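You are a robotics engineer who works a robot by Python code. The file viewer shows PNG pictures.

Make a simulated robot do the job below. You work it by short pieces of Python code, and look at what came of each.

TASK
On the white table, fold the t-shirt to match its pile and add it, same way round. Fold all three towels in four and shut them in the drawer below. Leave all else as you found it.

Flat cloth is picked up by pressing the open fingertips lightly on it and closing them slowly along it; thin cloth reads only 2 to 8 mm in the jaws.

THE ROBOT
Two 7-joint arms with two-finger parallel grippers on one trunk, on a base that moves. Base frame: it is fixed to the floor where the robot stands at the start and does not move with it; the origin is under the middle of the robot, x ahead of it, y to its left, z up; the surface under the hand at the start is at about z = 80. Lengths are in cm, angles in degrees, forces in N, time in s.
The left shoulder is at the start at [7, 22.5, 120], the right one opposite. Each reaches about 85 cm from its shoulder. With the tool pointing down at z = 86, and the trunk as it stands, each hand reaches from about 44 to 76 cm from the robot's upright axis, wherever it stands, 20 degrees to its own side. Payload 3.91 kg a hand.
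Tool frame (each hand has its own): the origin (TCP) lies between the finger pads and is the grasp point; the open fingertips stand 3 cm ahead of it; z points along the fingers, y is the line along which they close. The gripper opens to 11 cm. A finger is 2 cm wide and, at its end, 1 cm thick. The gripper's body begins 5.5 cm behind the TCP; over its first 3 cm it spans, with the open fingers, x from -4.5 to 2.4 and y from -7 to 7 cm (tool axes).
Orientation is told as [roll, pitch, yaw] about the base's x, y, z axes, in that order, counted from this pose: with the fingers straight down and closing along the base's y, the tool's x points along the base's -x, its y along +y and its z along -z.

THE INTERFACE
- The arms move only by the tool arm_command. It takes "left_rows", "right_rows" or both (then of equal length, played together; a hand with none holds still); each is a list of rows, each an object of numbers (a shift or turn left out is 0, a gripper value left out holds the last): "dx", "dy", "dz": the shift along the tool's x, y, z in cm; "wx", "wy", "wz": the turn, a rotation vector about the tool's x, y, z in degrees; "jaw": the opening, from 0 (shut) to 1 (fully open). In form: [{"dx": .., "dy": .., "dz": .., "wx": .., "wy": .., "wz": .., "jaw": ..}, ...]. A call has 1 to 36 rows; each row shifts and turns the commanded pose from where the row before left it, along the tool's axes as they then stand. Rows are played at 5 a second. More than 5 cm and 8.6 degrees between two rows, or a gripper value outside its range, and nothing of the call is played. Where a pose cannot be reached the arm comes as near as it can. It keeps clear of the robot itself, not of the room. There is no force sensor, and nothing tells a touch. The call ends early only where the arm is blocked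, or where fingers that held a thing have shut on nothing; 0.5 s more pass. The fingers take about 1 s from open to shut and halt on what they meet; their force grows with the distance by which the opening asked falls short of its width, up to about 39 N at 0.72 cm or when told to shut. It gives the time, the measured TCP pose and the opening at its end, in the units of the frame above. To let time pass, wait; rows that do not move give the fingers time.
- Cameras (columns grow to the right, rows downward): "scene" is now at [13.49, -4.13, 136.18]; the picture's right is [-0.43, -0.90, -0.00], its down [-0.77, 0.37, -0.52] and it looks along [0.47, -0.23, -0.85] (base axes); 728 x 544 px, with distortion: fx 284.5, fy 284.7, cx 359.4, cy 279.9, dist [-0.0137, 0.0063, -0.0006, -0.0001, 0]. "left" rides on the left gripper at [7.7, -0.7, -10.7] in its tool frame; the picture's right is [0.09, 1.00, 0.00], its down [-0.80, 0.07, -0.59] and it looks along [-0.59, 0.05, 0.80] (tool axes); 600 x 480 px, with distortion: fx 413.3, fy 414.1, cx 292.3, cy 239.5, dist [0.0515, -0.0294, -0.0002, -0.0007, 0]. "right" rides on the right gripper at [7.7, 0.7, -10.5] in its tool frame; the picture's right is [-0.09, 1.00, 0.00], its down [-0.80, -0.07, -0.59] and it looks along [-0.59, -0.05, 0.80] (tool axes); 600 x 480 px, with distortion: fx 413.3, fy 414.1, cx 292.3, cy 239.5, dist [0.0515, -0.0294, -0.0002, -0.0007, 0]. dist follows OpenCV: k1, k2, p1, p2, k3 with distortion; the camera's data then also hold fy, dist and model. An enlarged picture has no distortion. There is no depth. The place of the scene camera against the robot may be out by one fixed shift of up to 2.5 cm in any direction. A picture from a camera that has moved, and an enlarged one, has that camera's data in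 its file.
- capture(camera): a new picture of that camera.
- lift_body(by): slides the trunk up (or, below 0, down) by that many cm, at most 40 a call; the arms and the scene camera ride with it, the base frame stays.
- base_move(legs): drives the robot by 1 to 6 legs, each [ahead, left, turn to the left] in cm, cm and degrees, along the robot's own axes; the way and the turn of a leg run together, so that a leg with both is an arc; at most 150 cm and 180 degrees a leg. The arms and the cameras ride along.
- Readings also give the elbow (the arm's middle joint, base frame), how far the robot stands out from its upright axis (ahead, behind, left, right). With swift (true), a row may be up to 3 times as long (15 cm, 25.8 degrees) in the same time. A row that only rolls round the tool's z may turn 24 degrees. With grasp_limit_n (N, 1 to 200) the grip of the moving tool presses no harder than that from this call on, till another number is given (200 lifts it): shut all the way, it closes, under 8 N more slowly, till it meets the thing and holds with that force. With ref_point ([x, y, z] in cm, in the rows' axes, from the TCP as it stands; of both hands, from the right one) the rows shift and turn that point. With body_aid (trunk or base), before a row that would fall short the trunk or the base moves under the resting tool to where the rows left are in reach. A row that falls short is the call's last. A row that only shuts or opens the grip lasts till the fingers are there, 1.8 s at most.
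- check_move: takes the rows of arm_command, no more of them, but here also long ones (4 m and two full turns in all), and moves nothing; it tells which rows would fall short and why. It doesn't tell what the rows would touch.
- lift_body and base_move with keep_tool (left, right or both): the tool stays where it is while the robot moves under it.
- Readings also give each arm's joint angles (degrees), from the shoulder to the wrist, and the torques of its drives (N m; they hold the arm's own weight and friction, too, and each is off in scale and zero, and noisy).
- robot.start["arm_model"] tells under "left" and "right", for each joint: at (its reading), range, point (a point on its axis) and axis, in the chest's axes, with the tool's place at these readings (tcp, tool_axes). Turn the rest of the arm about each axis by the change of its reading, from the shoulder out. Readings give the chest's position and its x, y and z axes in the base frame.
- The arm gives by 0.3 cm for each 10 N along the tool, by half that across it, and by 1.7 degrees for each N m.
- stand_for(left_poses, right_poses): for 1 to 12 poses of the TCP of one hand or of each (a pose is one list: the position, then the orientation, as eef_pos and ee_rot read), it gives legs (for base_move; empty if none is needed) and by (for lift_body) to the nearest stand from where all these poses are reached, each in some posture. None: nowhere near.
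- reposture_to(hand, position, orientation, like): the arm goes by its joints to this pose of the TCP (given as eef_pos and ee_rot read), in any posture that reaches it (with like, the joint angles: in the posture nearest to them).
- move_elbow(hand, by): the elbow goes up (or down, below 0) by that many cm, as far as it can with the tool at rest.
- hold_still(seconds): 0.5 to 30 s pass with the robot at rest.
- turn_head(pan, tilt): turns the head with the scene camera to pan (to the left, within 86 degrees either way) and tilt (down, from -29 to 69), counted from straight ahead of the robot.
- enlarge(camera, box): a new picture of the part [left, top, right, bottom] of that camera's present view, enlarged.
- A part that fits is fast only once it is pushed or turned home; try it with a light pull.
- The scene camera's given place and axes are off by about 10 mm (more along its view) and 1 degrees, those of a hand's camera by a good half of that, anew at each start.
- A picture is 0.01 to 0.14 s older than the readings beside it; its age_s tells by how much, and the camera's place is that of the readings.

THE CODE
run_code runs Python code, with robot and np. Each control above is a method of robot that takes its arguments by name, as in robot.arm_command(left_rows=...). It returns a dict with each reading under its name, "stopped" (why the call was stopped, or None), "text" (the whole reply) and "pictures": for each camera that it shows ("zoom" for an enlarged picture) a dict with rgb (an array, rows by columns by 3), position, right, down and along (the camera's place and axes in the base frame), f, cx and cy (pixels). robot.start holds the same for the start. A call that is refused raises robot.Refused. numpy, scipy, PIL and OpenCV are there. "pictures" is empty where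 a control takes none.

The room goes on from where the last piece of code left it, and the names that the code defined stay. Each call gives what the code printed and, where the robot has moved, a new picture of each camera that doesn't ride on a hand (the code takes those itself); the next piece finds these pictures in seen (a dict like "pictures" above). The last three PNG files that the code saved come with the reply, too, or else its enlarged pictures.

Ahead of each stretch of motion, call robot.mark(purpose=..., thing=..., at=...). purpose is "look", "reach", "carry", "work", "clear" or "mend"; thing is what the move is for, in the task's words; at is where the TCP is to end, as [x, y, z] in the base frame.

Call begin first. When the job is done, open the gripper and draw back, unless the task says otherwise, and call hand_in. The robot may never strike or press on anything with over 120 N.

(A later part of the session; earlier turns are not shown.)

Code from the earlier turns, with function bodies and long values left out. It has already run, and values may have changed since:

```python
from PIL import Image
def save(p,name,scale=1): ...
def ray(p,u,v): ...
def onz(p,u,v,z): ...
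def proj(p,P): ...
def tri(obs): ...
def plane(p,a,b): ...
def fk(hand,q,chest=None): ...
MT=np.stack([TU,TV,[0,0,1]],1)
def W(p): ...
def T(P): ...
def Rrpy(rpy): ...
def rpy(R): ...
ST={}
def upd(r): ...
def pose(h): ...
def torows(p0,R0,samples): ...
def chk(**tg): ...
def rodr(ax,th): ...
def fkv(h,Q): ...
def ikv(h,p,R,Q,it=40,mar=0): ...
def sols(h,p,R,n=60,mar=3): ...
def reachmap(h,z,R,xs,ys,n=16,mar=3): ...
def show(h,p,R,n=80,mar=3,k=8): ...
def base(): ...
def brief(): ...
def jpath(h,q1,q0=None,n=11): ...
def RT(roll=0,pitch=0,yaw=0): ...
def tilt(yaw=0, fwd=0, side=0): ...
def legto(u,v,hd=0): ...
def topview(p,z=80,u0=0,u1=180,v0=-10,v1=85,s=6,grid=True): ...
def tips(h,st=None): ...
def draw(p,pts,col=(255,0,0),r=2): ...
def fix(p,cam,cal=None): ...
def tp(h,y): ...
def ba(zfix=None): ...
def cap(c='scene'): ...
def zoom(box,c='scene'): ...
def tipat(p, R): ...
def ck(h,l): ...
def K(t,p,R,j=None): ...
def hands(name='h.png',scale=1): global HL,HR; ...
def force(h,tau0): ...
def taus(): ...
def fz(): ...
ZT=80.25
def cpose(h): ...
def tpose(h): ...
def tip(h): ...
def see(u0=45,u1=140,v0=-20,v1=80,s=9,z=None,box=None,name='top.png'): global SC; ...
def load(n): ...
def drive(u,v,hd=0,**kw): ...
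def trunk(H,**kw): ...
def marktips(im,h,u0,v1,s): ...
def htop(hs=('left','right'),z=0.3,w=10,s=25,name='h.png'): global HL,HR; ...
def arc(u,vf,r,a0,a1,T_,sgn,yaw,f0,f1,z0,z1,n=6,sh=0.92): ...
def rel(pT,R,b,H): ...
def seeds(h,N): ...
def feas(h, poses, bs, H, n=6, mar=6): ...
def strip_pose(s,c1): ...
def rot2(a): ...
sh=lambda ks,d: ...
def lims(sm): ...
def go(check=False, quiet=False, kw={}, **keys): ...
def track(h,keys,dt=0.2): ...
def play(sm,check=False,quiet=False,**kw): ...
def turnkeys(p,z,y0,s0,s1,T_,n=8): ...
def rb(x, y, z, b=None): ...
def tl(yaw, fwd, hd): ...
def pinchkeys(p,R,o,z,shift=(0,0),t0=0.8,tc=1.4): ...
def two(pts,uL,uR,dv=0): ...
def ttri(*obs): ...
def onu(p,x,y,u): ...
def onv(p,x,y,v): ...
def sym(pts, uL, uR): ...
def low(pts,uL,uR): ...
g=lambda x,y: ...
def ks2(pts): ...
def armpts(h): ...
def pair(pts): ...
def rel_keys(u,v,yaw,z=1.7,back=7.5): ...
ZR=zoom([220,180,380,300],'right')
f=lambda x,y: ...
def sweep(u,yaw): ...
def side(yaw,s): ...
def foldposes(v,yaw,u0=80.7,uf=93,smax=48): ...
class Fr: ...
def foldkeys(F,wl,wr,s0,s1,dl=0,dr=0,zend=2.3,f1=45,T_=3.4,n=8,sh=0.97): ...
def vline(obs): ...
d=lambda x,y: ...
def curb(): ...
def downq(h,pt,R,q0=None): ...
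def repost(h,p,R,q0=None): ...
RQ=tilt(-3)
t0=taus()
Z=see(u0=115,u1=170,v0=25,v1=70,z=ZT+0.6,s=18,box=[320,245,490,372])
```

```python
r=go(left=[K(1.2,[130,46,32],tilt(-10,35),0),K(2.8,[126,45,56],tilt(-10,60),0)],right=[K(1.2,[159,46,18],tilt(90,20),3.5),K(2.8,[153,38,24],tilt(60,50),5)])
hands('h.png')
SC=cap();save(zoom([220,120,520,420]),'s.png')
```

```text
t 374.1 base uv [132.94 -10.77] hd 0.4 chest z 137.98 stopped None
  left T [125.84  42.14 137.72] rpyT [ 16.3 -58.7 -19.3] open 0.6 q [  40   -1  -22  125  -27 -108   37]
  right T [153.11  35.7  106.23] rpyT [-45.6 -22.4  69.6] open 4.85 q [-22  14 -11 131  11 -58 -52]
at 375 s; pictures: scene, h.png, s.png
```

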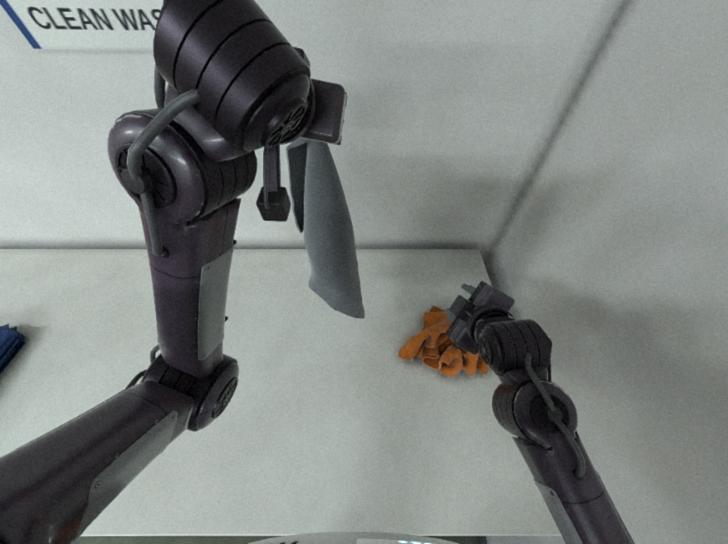

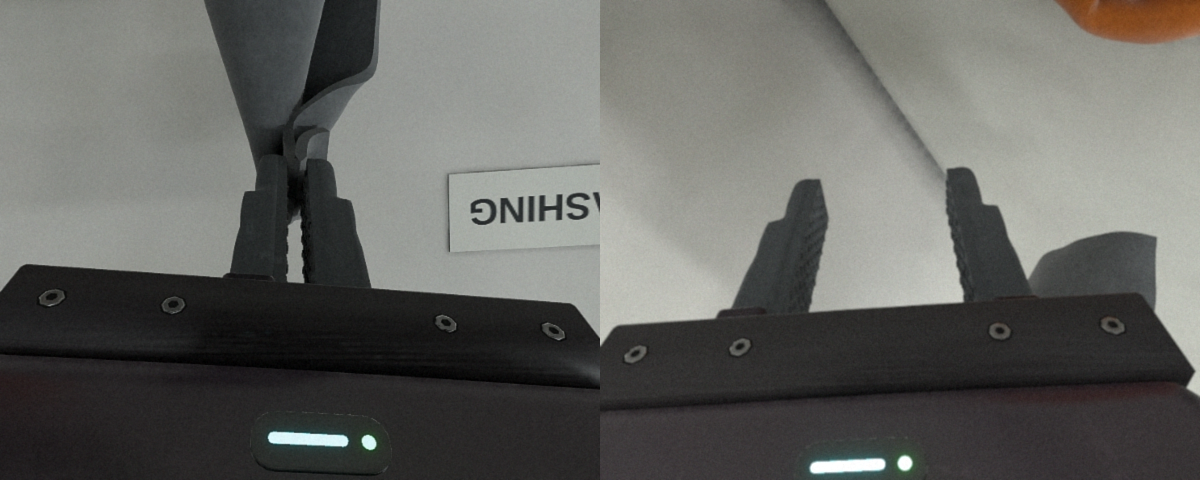

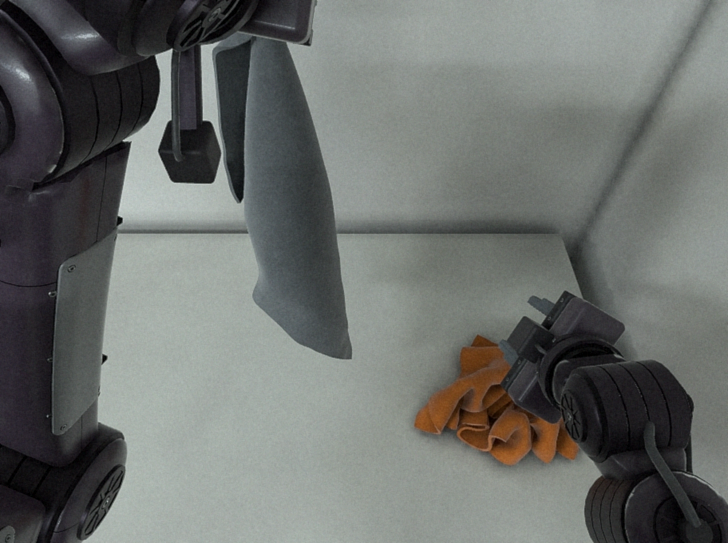

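```python
Z1=zoom([260,130,420,330]);save(Z1,'z.png')
print(ttri((SC,363.5,317.5),(HR,557,237)))
for px in [(302,232),(309,287),(289,150)]:
    print(px,[ (T(onv(SC,*px,v))-[0,0,ZT]).round(1) for v in (40,45,50)])
print(armpts('right'))
```

```text
(array([133.8,  40.3,   9.6]), [array([-0.6,  5.1]), array([-20.5,   2.5])])
(302, 232) [array([-56.1,  28.2, -39.4]), array([-59.5,  24.3, -44. ]), array([-62.9,  20.4, -48.8])]
(309, 287) [array([-55.5,  27.4, -55. ]), array([-58.8,  23.3, -61.8]), array([-62.2,  19.3, -68.6])]
(289, 150) [array([-56.4,  28.6, -25.4]), array([-59.8,  24.8, -28. ]), array([-63.3,  21. , -30.6])]
[[162. -13. 110.]
 [154.  14. 116.]
 [153.  21. 119.]
 [153.  25. 115.]]
at 377 s; pictures: z.png
```

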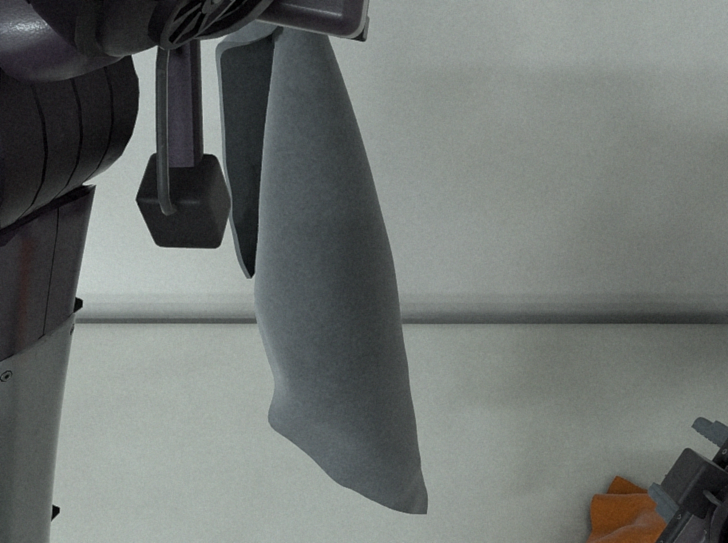

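```python
SC=cap();Z1=zoom([260,130,420,330]);save(Z1,'z.png');hands('h.png');print(ST['t'])
```

```text
374.1
at 380 s; pictures: z.png, h.png
```

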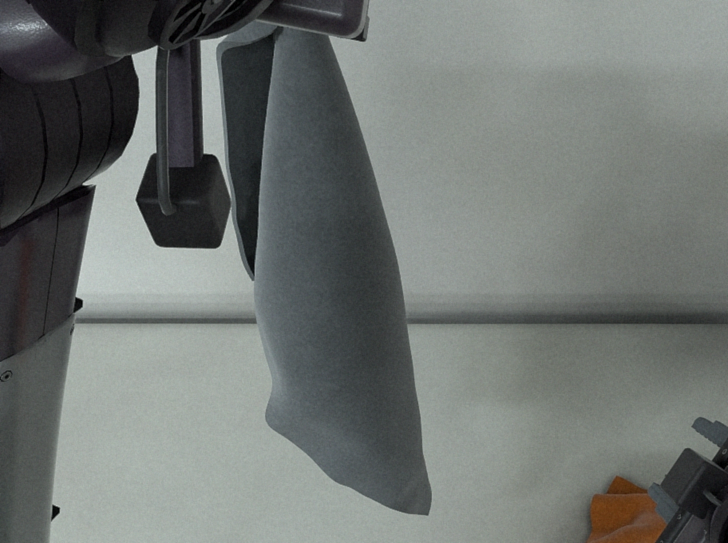

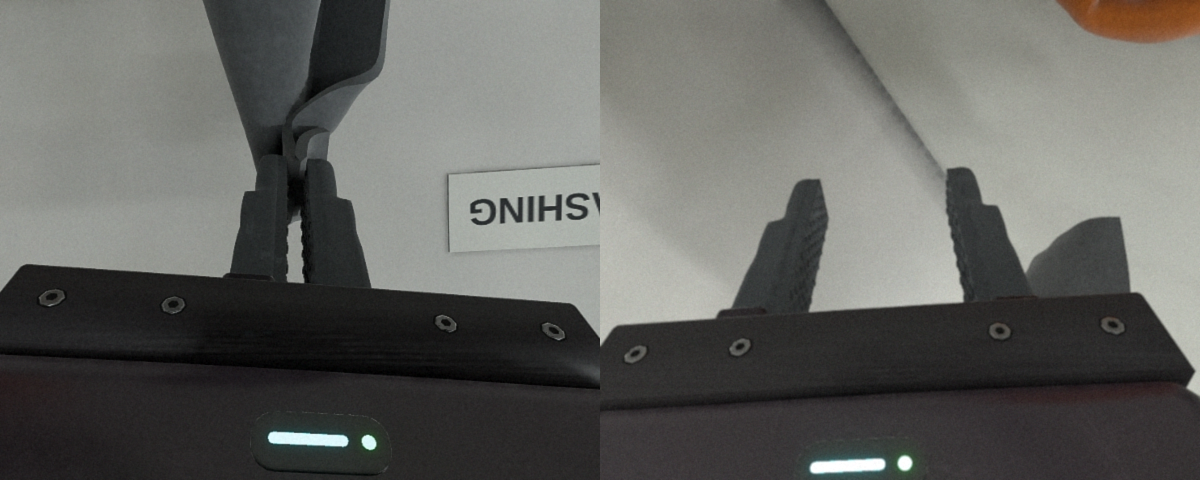

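```python
print(ttri((Z1,429,515),(HR,519,217)))
for px in [(252,280),(266,420),(218,45),(429,515)]:
    print(px,[ onv(Z1,*px,v) for v in (38,42,46,50)])
SC=cap();Z1=zoom([260,130,420,330]);save(Z1,'z.png');hands('h.png')
```

```text
(array([134.2,  42.3,   7.9]), [array([ 0.4, -1.3]), array([ 1.9, -0.2])])
(252, 280) [array([123.3,  38. ,  42.5]), array([122.2,  42. ,  38.7]), array([121.,  46.,  35.]), array([119.8,  50. ,  31.2])]
(266, 420) [array([122.1,  38. ,  28.8]), array([120.7,  42. ,  23.4]), array([119.4,  46. ,  18. ]), array([118.1,  50. ,  12.6])]
(218, 45) [array([124.2,  38. ,  56.4]), array([123.1,  42. ,  54.3]), array([122. ,  46. ,  52.2]), array([121. ,  50. ,  50.2])]
(429, 515) [array([134. ,  38. ,  15.2]), array([134.1,  42. ,   8.1]), array([134.3,  46. ,   1.1]), array([134.4,  50. ,  -6. ])]
at 382 s; pictures: z.png, h.png
```

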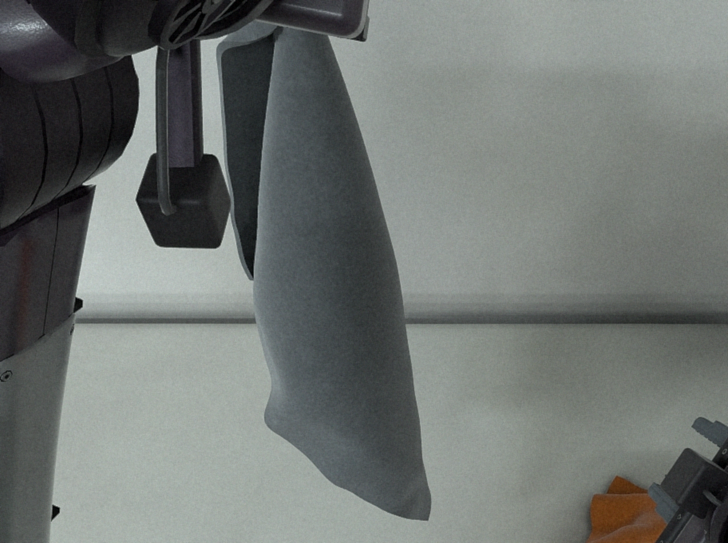

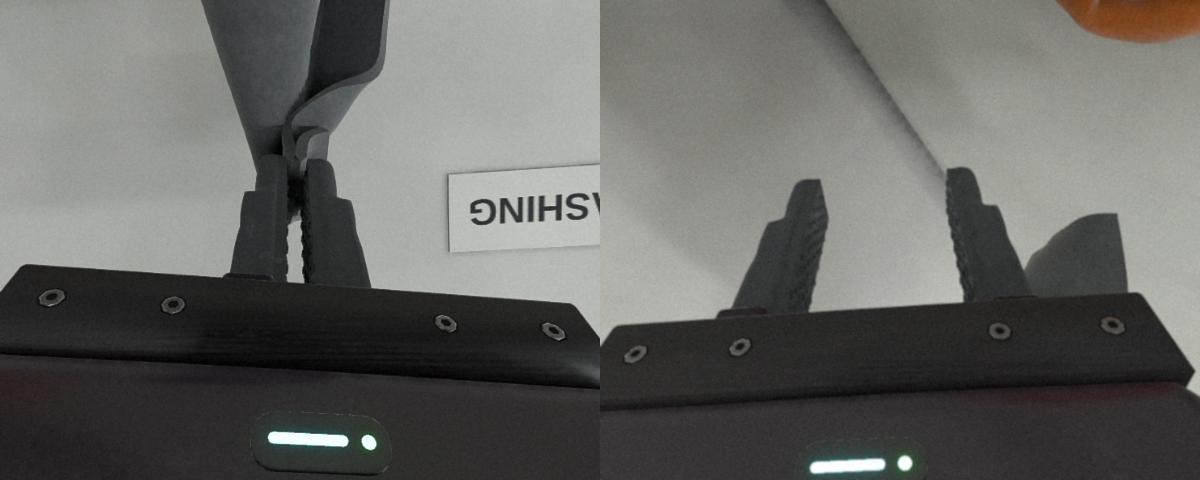

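```python
print(ttri((Z1,218,45),(HL,385,75)))
print(go(check=True,left=[K(2.4,[123,46,58],tilt(80,60),0)],right=[K(2.4,[146,38,30],tl(90,70,50),5)])[:600])
print([j['range'] for j in robot.start['arm_model']['left']['joints']] if 'joints' in robot.start['arm_model']['left'] else robot.start['arm_model']['left'])
print(tl(90,70,50).T@MT)
```

```text
(array([121.8,  46.9,  51.8]), [array([-0.6, -0.2]), array([-0.8, -0.2])])
n 14: every row is in reach
{'at': [4.76, -1.94, -39.4, 108.62, 3.74, -113.48, 35.96], 'range': [[-66.0, 170.0], [-23.0, 147.0], [-147.0, 147.0], [2.0, 144.0], [-84.0, 84.0], [-115.0, 115.0], [-172.0, 172.0]], 'point': [[6.65, 15.72, 0.01], [6.65, 22.72, 0.0], [7.42, 22.4, -8.96], [10.76, 20.38, -29.7], [31.38, 3.11, -20.06], [36.93, -0.93, -17.04], [36.96, -0.94, -22.54]], 'axis': [[0.0, -1.0, 0.0019], [0.9963, 0.0002, 0.0858], [-0.0858, 0.0357, 0.9957], [-0.6346, -0.7724, -0.027], [-0.3266, 0.2363, 0.9152], [-0.5876, -0.8091, -0.0007], [-0.0045, 0.0024, 1.0]], 'slides': [False, False, False, False, False, False, False], 'tcp': [37.02, -0.97, -36.04], 'tool_axes': [[-1.0, 0.0006, -0.0045], [0.0006, 1.0, -0.0024], [0.0045, -0.0024, -1.0]]}
[[ 0.61  0.32 -0.72]
 [-0.32 -0.73 -0.6 ]
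 [-0.72  0.6  -0.34]]
at 385 s; pictures: scene
```

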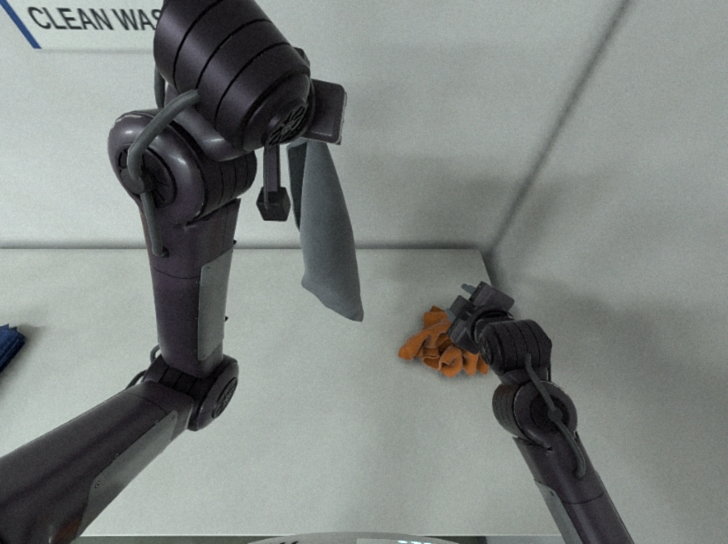

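```python
robot.mark(purpose='reach',thing='second corner of the grey towel',at=[float(x) for x in W(np.array([100,15,ZT+32]))])
kk=dict(left=[K(3.0,[126,46,57],tilt(85,60),0)],right=[K(3.0,[141,33,30],tl(42,72,42),6)])
print(go(check=True,**kk)[:300])
go(**kk)
print(armpts('right'),armpts('left'))
drive(92,-34,0)
SC=cap();hands('h.png')
```

```text
n 15: every row is in reach
t 389.2 base uv [132.94 -10.77] hd 0.4 chest z 138.04 stopped None
  left T [126.02  43.44 138.7 ] rpyT [-60.1  -4.5  87.5] open 0.6 q [  47    9  -33  122    1 -106  118]
  right T [142.94  30.82 111.14] rpyT [  0.2 -72.1  42.1] open 6.05 q [-24  -7  17 132 -66 -25  16]
[[152. -14. 110.]
 [161.  12. 116.]
 [155.  17. 117.]
 [151.  21. 115.]] [[106.  19. 119.]
 [122.  25. 142.]
 [126.  27. 148.]
 [126.  31. 146.]]
t 392.6 base uv [ 91.93 -33.34] hd 0.0 chest z 138.04 stopped None
  left T [ 85.29  20.74 138.74] rpyT [-60.1  -4.5  87.2] open 0.6 q [  47    9  -33  122    1 -106  118]
  right T [102.13   8.05 111.19] rpyT [  0.1 -72.   41.8] open 6.05 q [-24  -8  17 132 -66 -25  16]
at 393 s; pictures: scene, h.png
```

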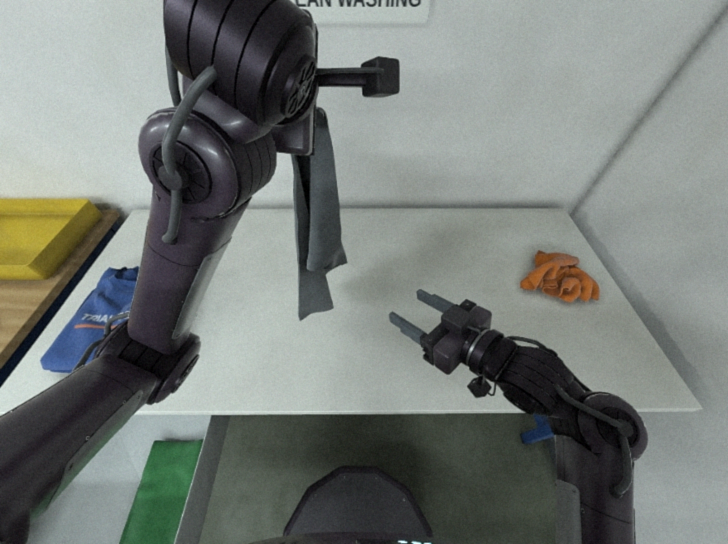

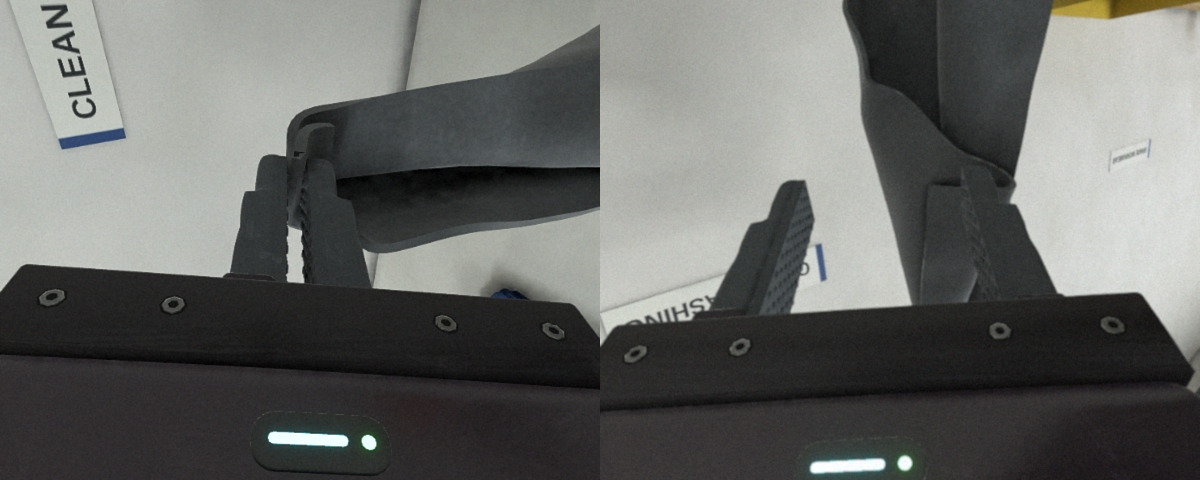

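```python
import time
def look2(box,hbox=None):
    global Z1,ZR,SC,HR
    Z1=zoom(box);ZR=zoom(hbox,'right') if hbox else cap('right')
    a=Z1['rgb'];b=ZR['rgb'];h=max(a.shape[0],b.shape[0])
    pad=lambda x:np.pad(x,((0,h-x.shape[0]),(0,0),(0,0)))
    g=lambda x:(255*(x/255.)**0.7).astype(np.uint8)
    save(g(np.hstack([pad(a),pad(b)])),'z.png');print('widths',a.shape,b.shape)
time.sleep(2)
look2([250,180,410,330],[220,60,480,300])
```

```text
widths (543, 728, 3) (479, 600, 3)
at 395 s; pictures: z.png
```

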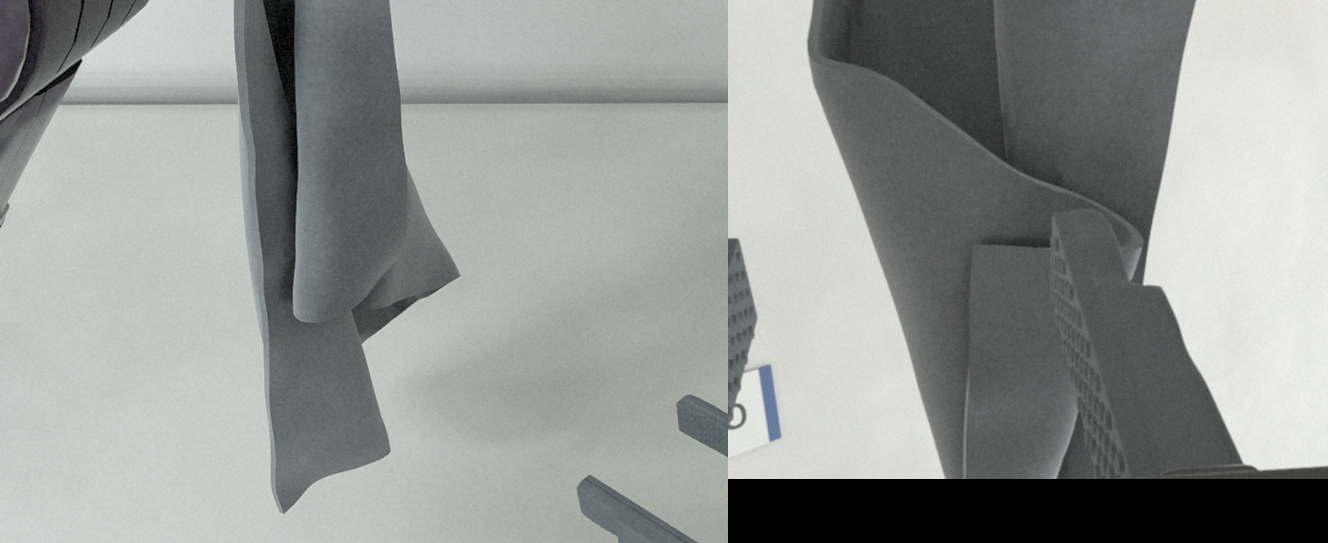

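```python
from PIL import ImageDraw
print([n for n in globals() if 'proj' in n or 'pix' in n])
def prj(p,Pt):
    P=W(np.array(Pt,float)+[0,0,ZT])-np.array(p['position']);x=P@np.array(p['right']);y=P@np.array(p['down']);z=P@np.array(p['along'])
    if 'dist' in p and p['dist'] is not None and np.any(p['dist']):
        import cv2
        q,_=cv2.projectPoints(np.array([[x,y,z]]),np.zeros(3),np.zeros(3),np.array([[p['f'],0,p['cx']],[0,p.get('fy',p['f']),p['cy']],[0,0,1.]]),np.array(p['dist'],float));return q.ravel()
    return np.array([p['cx']+p['f']*x/z,p['cy']+p.get('fy',p['f'])*y/z])
def epi(pa,pts,pb,ds,name='e.png',sc=1.5):
    im=Image.fromarray((255*(pb['rgb']/255.)**0.8).astype(np.uint8)).resize((int(pb['rgb'].shape[1]*sc),int(pb['rgb'].shape[0]*sc)),Image.LANCZOS);d=ImageDraw.Draw(im)
    for (x,y),c in zip(pts,['red','blue','green','orange','magenta']):
        r=ray(pa,x,y);r=r/np.linalg.norm(r);o=np.array(pa['position'])
        for s in ds:
            P=T(o+r*s)-[0,0,ZT];q=prj(pb,P)*sc
            d.ellipse([q[0]-2,q[1]-2,q[0]+2,q[1]+2],fill=c);d.text((q[0]+3,q[1]),str(s),fill=c)
        print(c,[(s,(T(o+r*s)-[0,0,ZT]).round(1)) for s in ds[::3]])
    im.save(name)
Z1=zoom([270,170,390,290]);ZR=zoom([220,60,480,300],'right');save((255*(ZR['rgb']/255.)**0.7).astype(np.uint8),'z.png')
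epi(ZR,[(245,245),(412,240),(85,55)],Z1,list(range(24,46,2)))
```

```text
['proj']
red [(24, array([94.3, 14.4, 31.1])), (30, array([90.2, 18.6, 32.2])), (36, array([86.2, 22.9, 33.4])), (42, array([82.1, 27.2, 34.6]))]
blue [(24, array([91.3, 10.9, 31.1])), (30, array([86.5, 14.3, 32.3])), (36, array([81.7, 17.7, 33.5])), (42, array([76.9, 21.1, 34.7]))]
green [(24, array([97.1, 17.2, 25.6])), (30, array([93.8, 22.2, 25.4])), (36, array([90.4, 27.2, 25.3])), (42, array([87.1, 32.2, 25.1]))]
at 397 s; pictures: z.png, e.png
```

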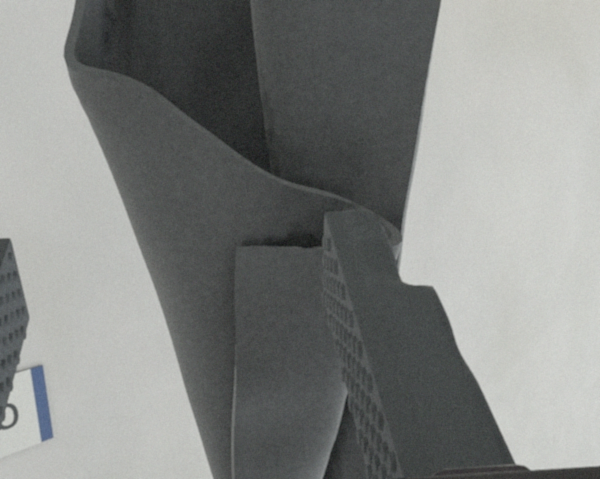

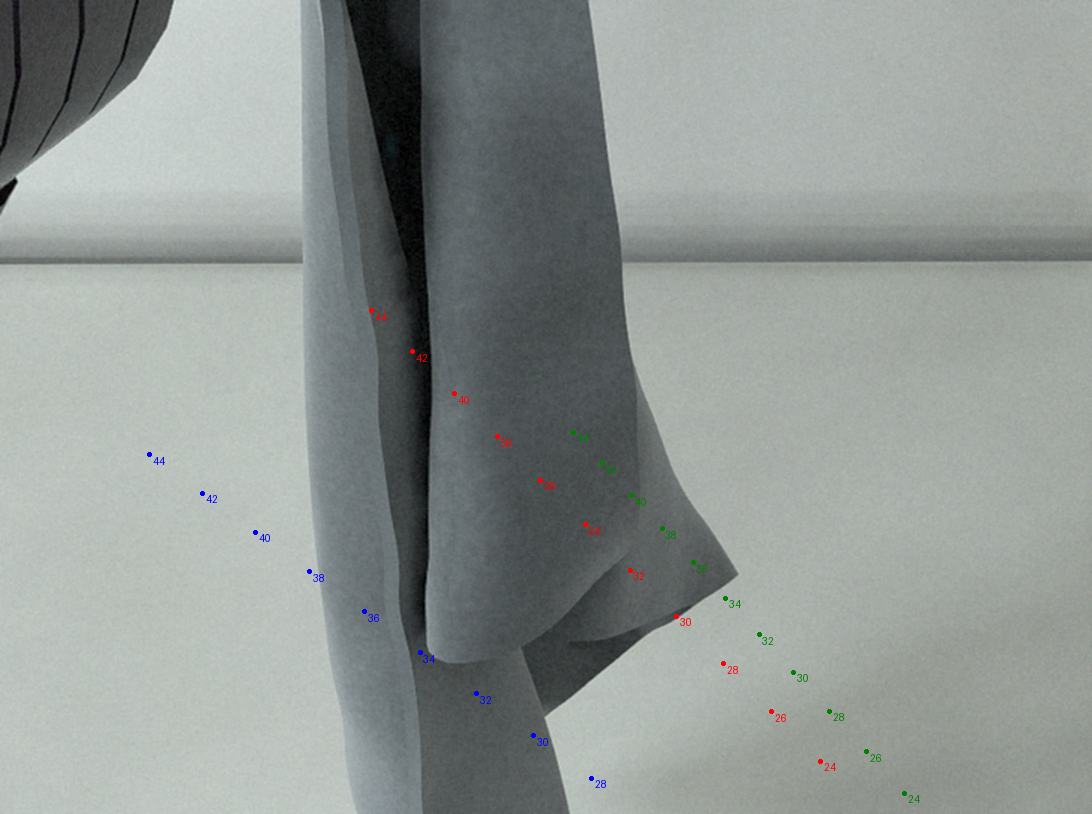

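```python
Z1=zoom([250,180,410,330]);save(Z1,'z.png')
for px in [(283,513),(390,452),(460,275)]:
    print(px,[(T(onz(Z1,*px,ZT+z))-[0,0,ZT]).round(1) for z in (8,12,14,16,18)])
for hd in (50,70,85):
    print(hd,go(check=True,right=[K(3,[96,22,17],tl(hd,68,hd),5)])[:200])
print(go(check=True,left=[K(2,[85,22,57],tilt(0,60),0),K(4,[85,22,57],tilt(-90,60),0),K(6,[85,22,57],tilt(-180,60),0)])[:300])
```

```text
(283, 513) [array([78.7, 18.8,  8. ]), array([79.5, 16.5, 12. ]), array([79.9, 15.4, 14. ]), array([80.3, 14.3, 16. ]), array([80.8, 13.2, 18. ])]
(390, 452) [array([86.2, 24. ,  8. ]), array([86.5, 21.4, 12. ]), array([86.7, 20.2, 14. ]), array([86.9, 18.9, 16. ]), array([87.1, 17.6, 18. ])]
(460, 275) [array([91.3, 41.9,  8. ]), array([91.4, 38.3, 12. ]), array([91.4, 36.5, 14. ]), array([91.4, 34.7, 16. ]), array([91.5, 32.8, 18. ])]
50 n 15: every row is in reach
70 n 15: every row is in reach
85 n 15: every row is in reach
n 36: left hand would fall short: row 14, 15, 16, 17, 18, 19, 20, 21, 22, 23, 24, 25, 26, 27, 28, 29, 30, 31, 32, 33, 34, 35, 36 (row 14: the arm would meet the robot's body; short by 0.0 cm and 5.0 degrees; another posture of the arm reaches the last pose; with body_aid the robot looks for a place
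at 399 s; pictures: scene, z.png
```

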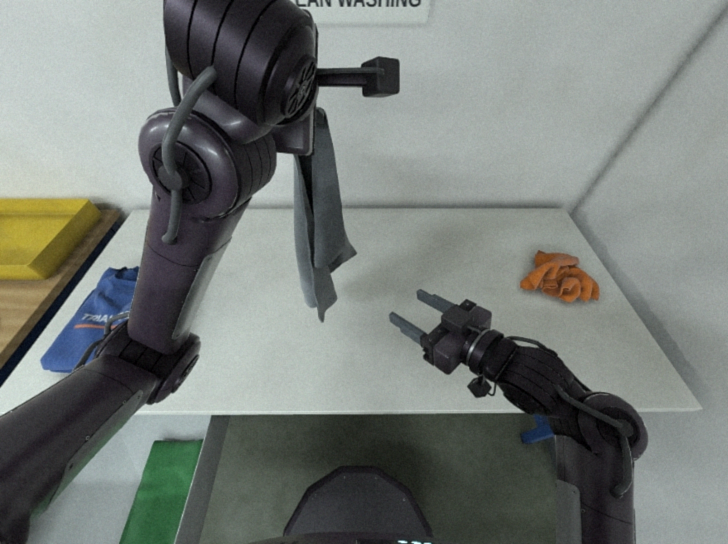

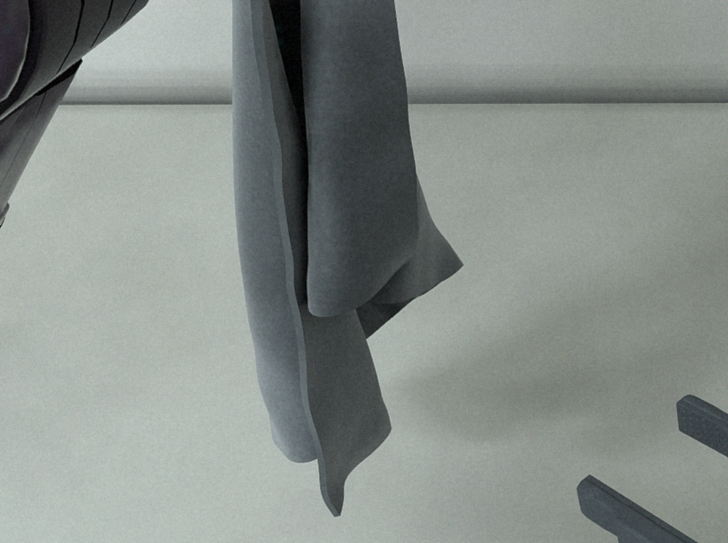

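```python
for (u,v,z,f) in [(84,30,54,50),(84,30,54,55),(84,26,54,58),(84,22,53,62),(84,34,54,50)]:
    tx=go(check=True,left=[K(2,[u,v,z],tilt(0,f),0),K(4,[u,v,z],tilt(-95,f),0),K(6,[82,20,56],tilt(-188,62),0)]);print((u,v,z,f),tx[:260])
for hd,f in [(90,60),(105,60),(120,55),(135,50)]:
    print(hd,f,go(check=True,right=[K(3,[90,18,17],tl(hd,f,hd),5)])[:200])
save(zoom([250,180,410,330]),'z.png')
```

```text
(84, 30, 54, 50) n 37: left hand would fall short: row 7, 8, 9, 10, 11, 12, 13, 14, 15, 16, 17, 18, 19 (row 7: the arm would meet the robot's body; short by 0.0 cm and 6.0 degrees; another posture of the arm reaches the last pose; with body_aid the robot looks for a place from
(84, 30, 54, 55) n 37: left hand would fall short: row 8, 9, 10, 11, 12, 13, 14, 15, 16, 17, 18, 19 (row 8: the arm would meet the robot's body; short by 0.0 cm and 11.0 degrees; another posture of the arm reaches the last pose; with body_aid the robot looks for a place from w
(84, 26, 54, 58) n 37: left hand would fall short: row 8, 9, 10, 11, 12, 13, 14, 15, 16, 17, 18, 19 (row 8: the arm would meet the robot's body; short by 0.0 cm and 13.0 degrees; another posture of the arm reaches the last pose; with body_aid the robot looks for a place from w
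(84, 22, 53, 62) n 37: left hand would fall short: row 8, 9, 10, 11, 12, 13, 14, 15, 16, 17, 18, 19 (row 8: the arm would meet the robot's body; short by 0.0 cm and 7.0 degrees; another posture of the arm reaches the last pose; with body_aid the robot looks for a place from wh
(84, 34, 54, 50) n 37: left hand would fall short: row 8, 9, 10, 11, 12, 13, 14, 15, 16, 17, 18, 19 (row 8: the arm would meet the robot's body; short by 0.0 cm and 11.0 degrees; another posture of the arm reaches the last pose; with body_aid the robot looks for a place from w
90 60 n 15: every row is in reach
105 60 n 15: every row is in reach
120 55 n 15: every row is in reach
135 50 n 15: every row is in reach
at 399 s; pictures: scene, z.png
```

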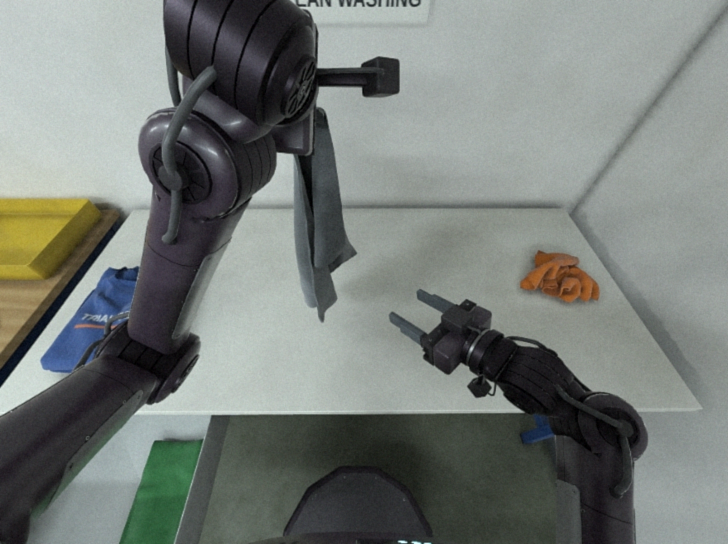

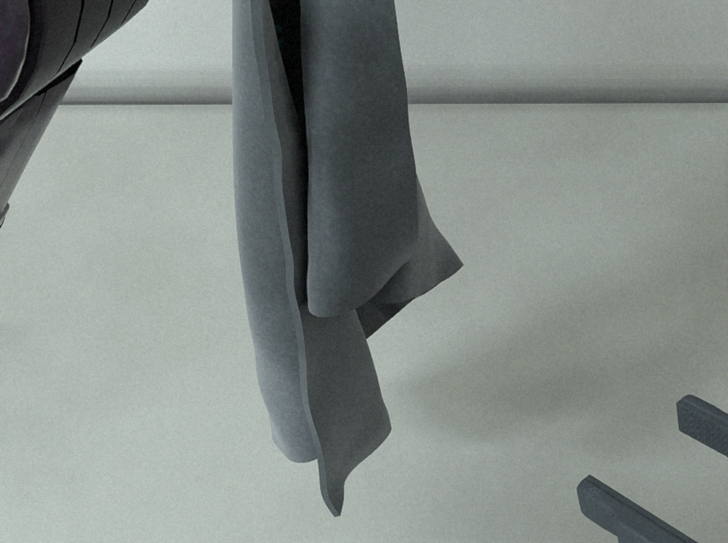

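```python
for (u,v,z,f) in [(84,24,53,66),(84,24,53,70),(84,25,54,75)]:
    tx=go(check=True,left=[K(2,[u,v,z],tilt(0,f),0),K(4,[u,v,z],tilt(-95,f-5),0),K(6,[82,20,56],tilt(-188,60),0)]);print((u,v,z,f),tx[:260])
```

```text
(84, 24, 53, 66) n 37: left hand would fall short: row 9, 10, 11, 12, 13, 14, 15, 16, 17, 18, 19 (row 9: the arm would meet the robot's body; short by 0.0 cm and 11.0 degrees; another posture of the arm reaches the last pose; with body_aid the robot looks for a place from whic
(84, 24, 53, 70) n 37: every row is in reach
(84, 25, 54, 75) n 37: every row is in reach
at 399 s; pictures: scene
```

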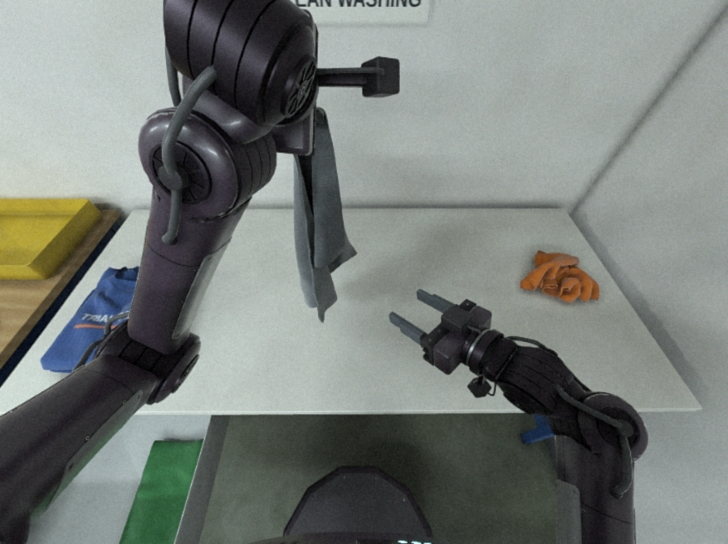

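```python
robot.mark(purpose='reach',thing='second corner of the grey towel',at=[float(x) for x in W(np.array([92,19,ZT+17]))])
go(left=[K(2,[85,23,56],tilt(0,72),0),K(4,[84,22,56],tilt(-95,66),0),K(6,[83,20,57],tilt(-185,58),0)],right=[K(3,[103,13,26],tl(58,70,58),6),K(6,[104,18,19],tl(80,66,80),5.5)])
time.sleep(1.5)
hands('h.png');save(zoom([230,150,450,370]),'z.png')
```

```text
Traceback (most recent call last):
  File "code116", line 2, in <module>
    go(left=[K(2,[85,23,56],tilt(0,72),0),K(4,[84,22,56],tilt(-95,66),0),K(6,[83,20,57],tilt(-185,58),0)],right=[K(3,[103,13,26],tl(58,70,58),6),K(6,[104,18,19],tl(80,66,80),5.5)])
    ~~^^^^^^^^^^^^^^^^^^^^^^^^^^^^^^^^^^^^^^^^^^^^^^^^^^^^^^^^^^^^^^^^^^^^^^^^^^^^^^^^^^^^^^^^^^^^^^^^^^^^^^^^^^^^^^^^^^^^^^^^^^^^^^^^^^^^^^^^^^^^^^^^^^^^^^^^^^^^^^^^^^^^^^^^^^^^^^
  File "code35", line 21, in go
    return play(sm,check=check,quiet=quiet,**kw)
  File "code36", line 12, in play
    if 'every row is in reach' not in tx or 'short' in tx: raise RuntimeError('not played, n %d: '%n+tx)
                                                           ^^^^^^^^^^^^^^^^^^^^^^^^^^^^^^^^^^^^^^^^^^^^^
RuntimeError: not played, n 37: left hand would fall short: row 9, 10, 11, 12, 13, 14, 15, 16, 17, 18, 19 (row 9: the arm would meet the robot's body; short by 0.1 cm and 8.0 degrees; another posture of the arm reaches the last pose; with body_aid the robot looks for a place from which the rows are in reach)
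at 399 s; pictures: scene
```

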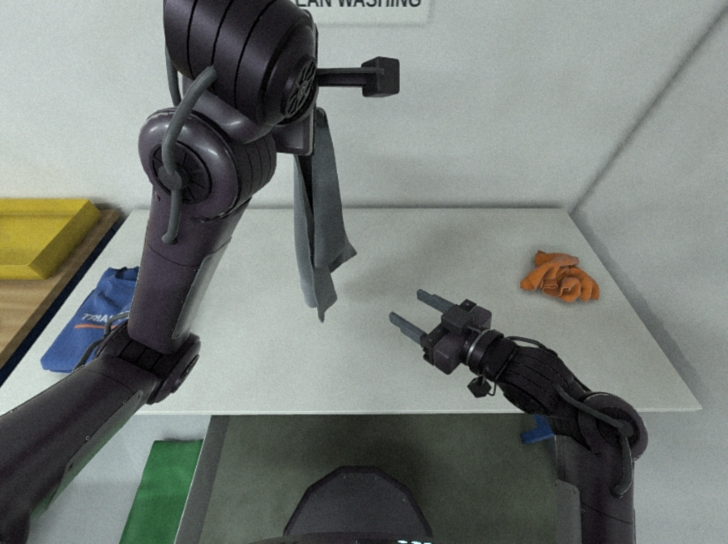

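```python
go(left=[K(2,[84,25,54],tilt(0,75),0),K(4,[84,24,54],tilt(-95,70),0),K(6,[83,20,57],tilt(-185,58),0)],right=[K(3,[103,13,26],tl(58,70,58),6),K(6,[104,18,19],tl(80,66,80),5.5)])
time.sleep(1.5)
hands('h.png');save(zoom([230,150,450,370]),'z.png')
```

```text
t 408.5 base uv [ 91.93 -33.34] hd 0.0 chest z 138.12 stopped None
  left T [ 83.03  17.47 138.86] rpyT [ -8.2  57.5 170.3] open 0.4 q [  38   -9  -15  128  -35 -114 -141]
  right T [106.73  17.5  100.52] rpyT [ -0.3 -66.1  80.2] open 5.45 q [ 23  38 -24  76 -70  17  10]
at 411 s; pictures: scene, h.png, z.png
```

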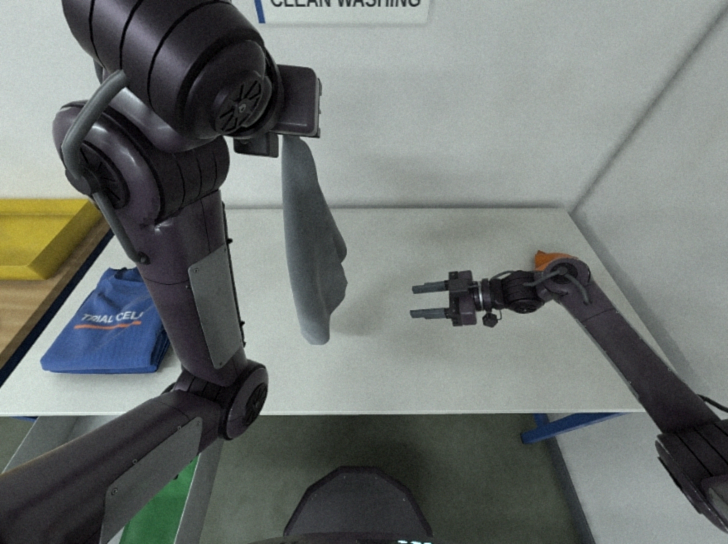

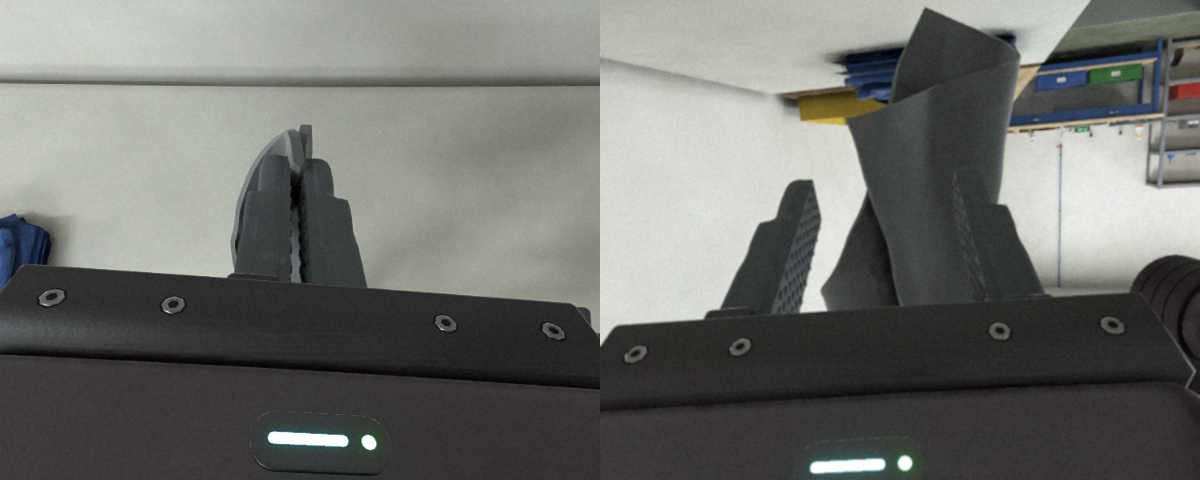

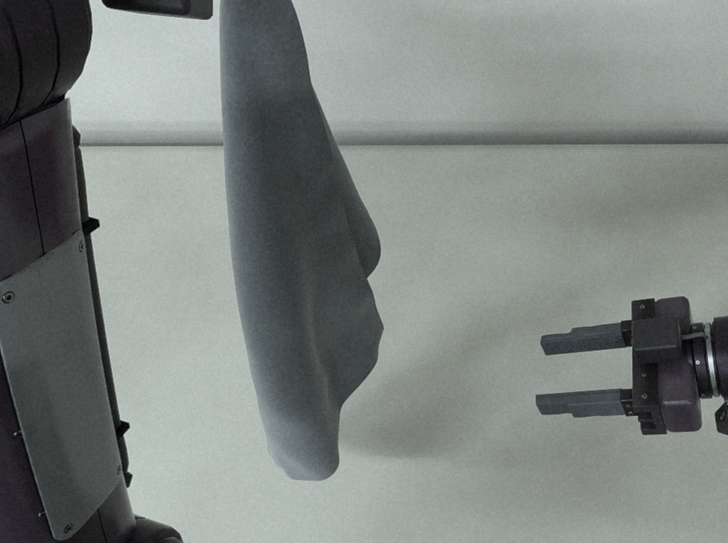

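```python
time.sleep(2)
look2([260,200,400,360],[180,0,460,260])
```

```text
widths (543, 728, 3) (479, 600, 3)
at 413 s; pictures: z.png
```

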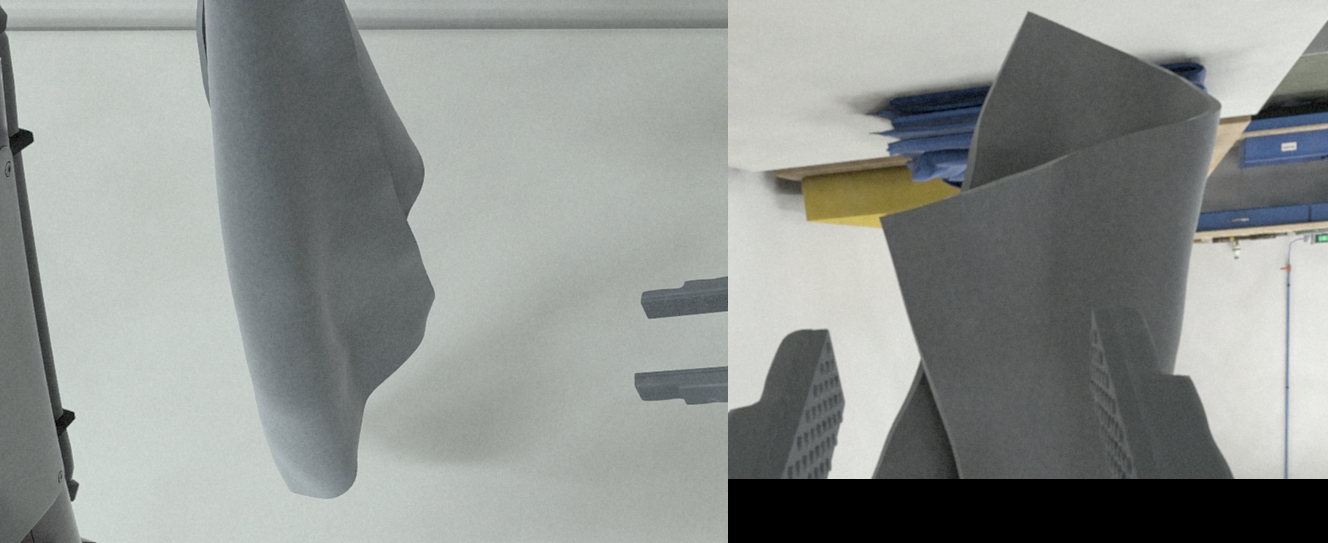

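```python
look2([260,200,400,360],[180,0,460,260])
epi(ZR,[(153,217),(240,189),(340,153),(492,108),(193,358)],Z1,list(range(24,42,1)))
```

```text
widths (543, 728, 3) (479, 600, 3)
red [(24, array([97.7, 21.8, 15.5])), (27, array([94.9, 22.8, 15.3])), (30, array([92.1, 23.8, 15.1])), (33, array([89.2, 24.7, 14.9])), (36, array([86.4, 25.7, 14.7])), (39, array([83.6, 26.7, 14.5]))]
blue [(24, array([97.1, 19.3, 14.9])), (27, array([94.1, 19.9, 14.6])), (30, array([91.2, 20.6, 14.3])), (33, array([88.3, 21.2, 14. ])), (36, array([85.4, 21.9, 13.7])), (39, array([82.5, 22.5, 13.5]))]
green [(24, array([96.7, 16.4, 14.1])), (27, array([93.7, 16.6, 13.7])), (30, array([90.7, 16.9, 13.4])), (33, array([87.8, 17.2, 13. ])), (36, array([84.8, 17.5, 12.6])), (39, array([81.9, 17.7, 12.2]))]
orange [(24, array([96.8, 12.1, 13.4])), (27, array([93.8, 11.9, 12.9])), (30, array([90.9, 11.7, 12.4])), (33, array([87.9, 11.4, 11.9])), (36, array([84.9, 11.2, 11.5])), (39, array([82. , 10.9, 11. ]))]
magenta [(24, array([97.5, 21. , 19.7])), (27, array([94.7, 21.9, 20.1])), (30, array([91.8, 22.8, 20.4])), (33, array([89. , 23.6, 20.7])), (36, array([86.1, 24.5, 21.1])), (39, array([83.3, 25.4, 21.4]))]
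at 415 s; pictures: z.png, e.png
```

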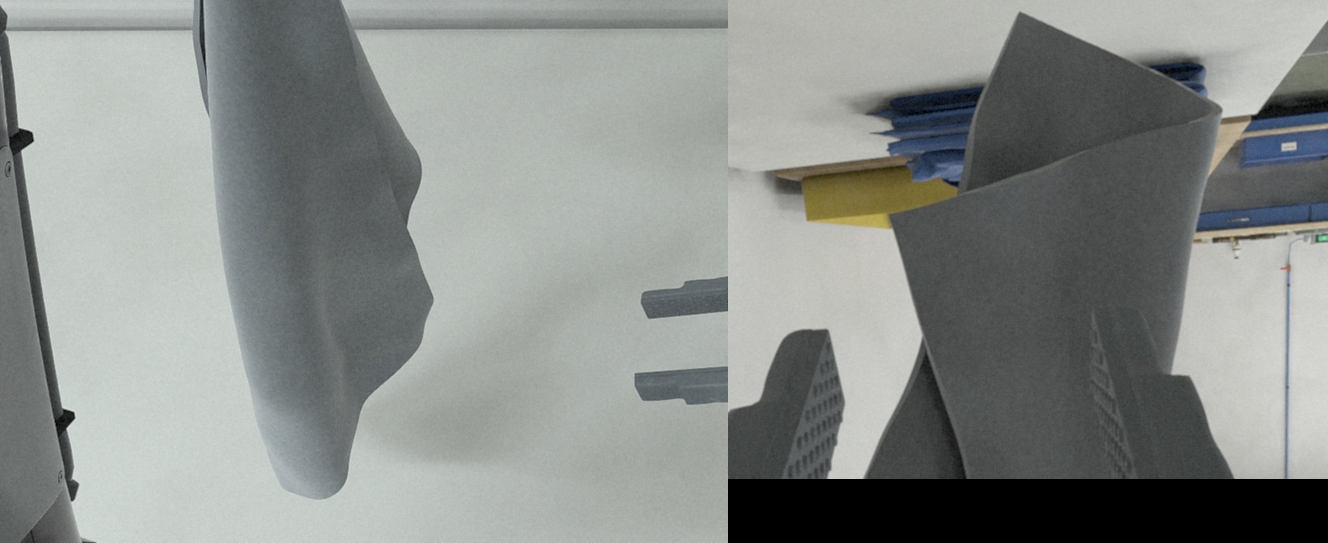

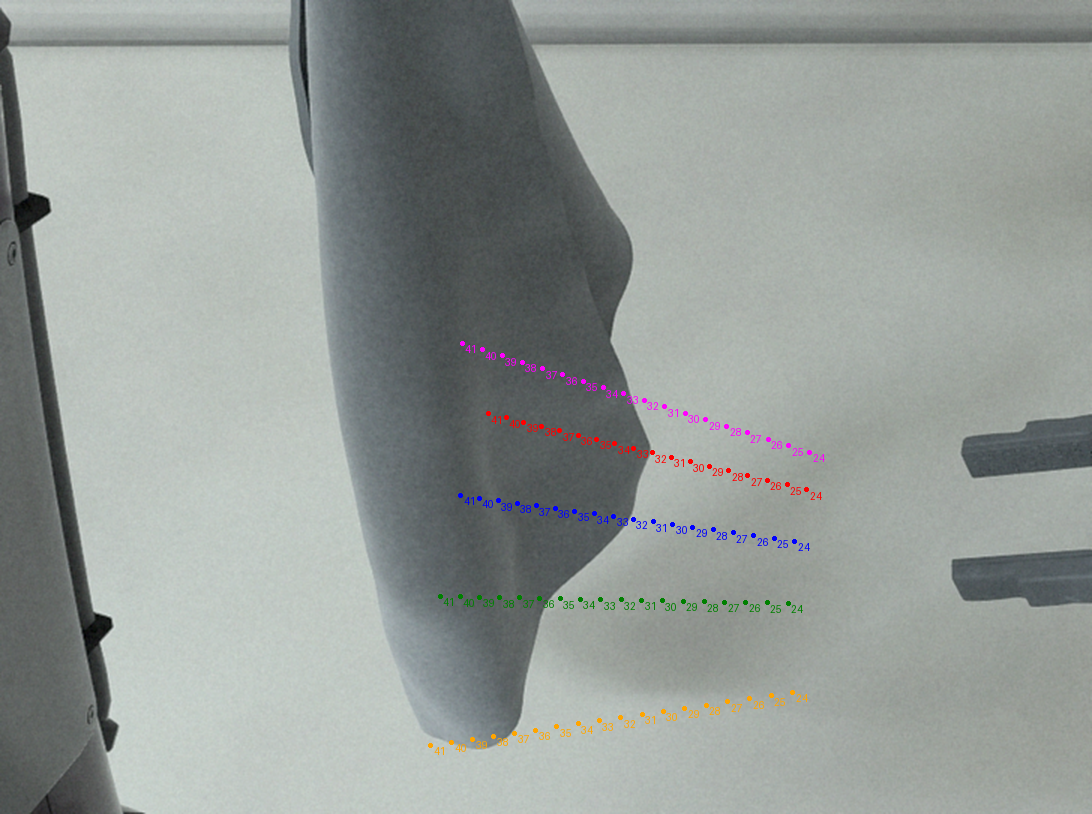

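```python
def appr(D,hd,lean,depth,c,zoff,back):
    a=np.radians(hd);f=np.array([-np.sin(a),np.cos(a),0]);cc=np.array([np.cos(a),np.sin(a),0])
    g=np.array(D,float)+depth*f+c*cc+[0,0,zoff];R=tl(hd,lean,hd)
    return g,g-back*(MT.T@R[:,2]),R
D=[90.2,24.3,15]
for hd,ln in [(130,75),(130,62),(120,72),(120,62),(112,70),(125,55)]:
    g,p0,R=appr(D,hd,ln,3.2,-1.5,1.0,7)
    print(hd,ln,g.round(1),p0.round(1),go(check=True,right=[K(2,p0,R,7),K(3,g,R,7)])[:230])
```

```text
130 75 [88.7 21.1 16. ] [93.9 25.4 17.8] n 15: right hand would fall short: row 7, 8, 9, 10 (row 7: the arm is stretched; short by 1.6 cm and 5.0 degrees; the last pose is in reach with the trunk moved by -15.0 cm; with body_aid the robot looks for a place from which the
130 62 [88.7 21.1 16. ] [93.4 25.1 19.3] n 15: right hand would fall short: row 8, 9, 10 (row 8: the arm is stretched; short by 1.4 cm and 4.0 degrees; the last pose is in reach with the trunk moved by -10.0 cm; with body_aid the robot looks for a place from which the ro
120 72 [88.2 21.4 16. ] [93.9 24.7 18.2] n 15: right hand would fall short: row 8, 9, 10 (row 8: the arm is stretched; short by 0.9 cm and 2.0 degrees; the last pose is in reach with the trunk moved by -5.0 cm; with body_aid the robot looks for a place from which the row
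120 62 [88.2 21.4 16. ] [93.5 24.5 19.3] n 15: right hand would fall short: row 10 (row 10: the arm is stretched; short by 1.2 cm and 3.0 degrees; the last pose is in reach with the trunk moved by -15.0 cm; with body_aid the robot looks for a place from which the rows ar
112 70 [87.8 21.7 16. ] [93.9 24.2 18.4] n 15: right hand would fall short: row 10 (row 10: the arm is stretched; short by 0.6 cm and 1.0 degrees; another posture of the arm reaches the last pose; with body_aid the robot looks for a place from which the rows are in reach
125 55 [88.4 21.2 16. ] [93.1 24.5 20. ] n 15: right hand would fall short: row 10 (row 10: the arm is stretched; short by 0.7 cm and 2.0 degrees; another posture of the arm reaches the last pose; with body_aid the robot looks for a place from which the rows are in reach
at 417 s; pictures: scene
```

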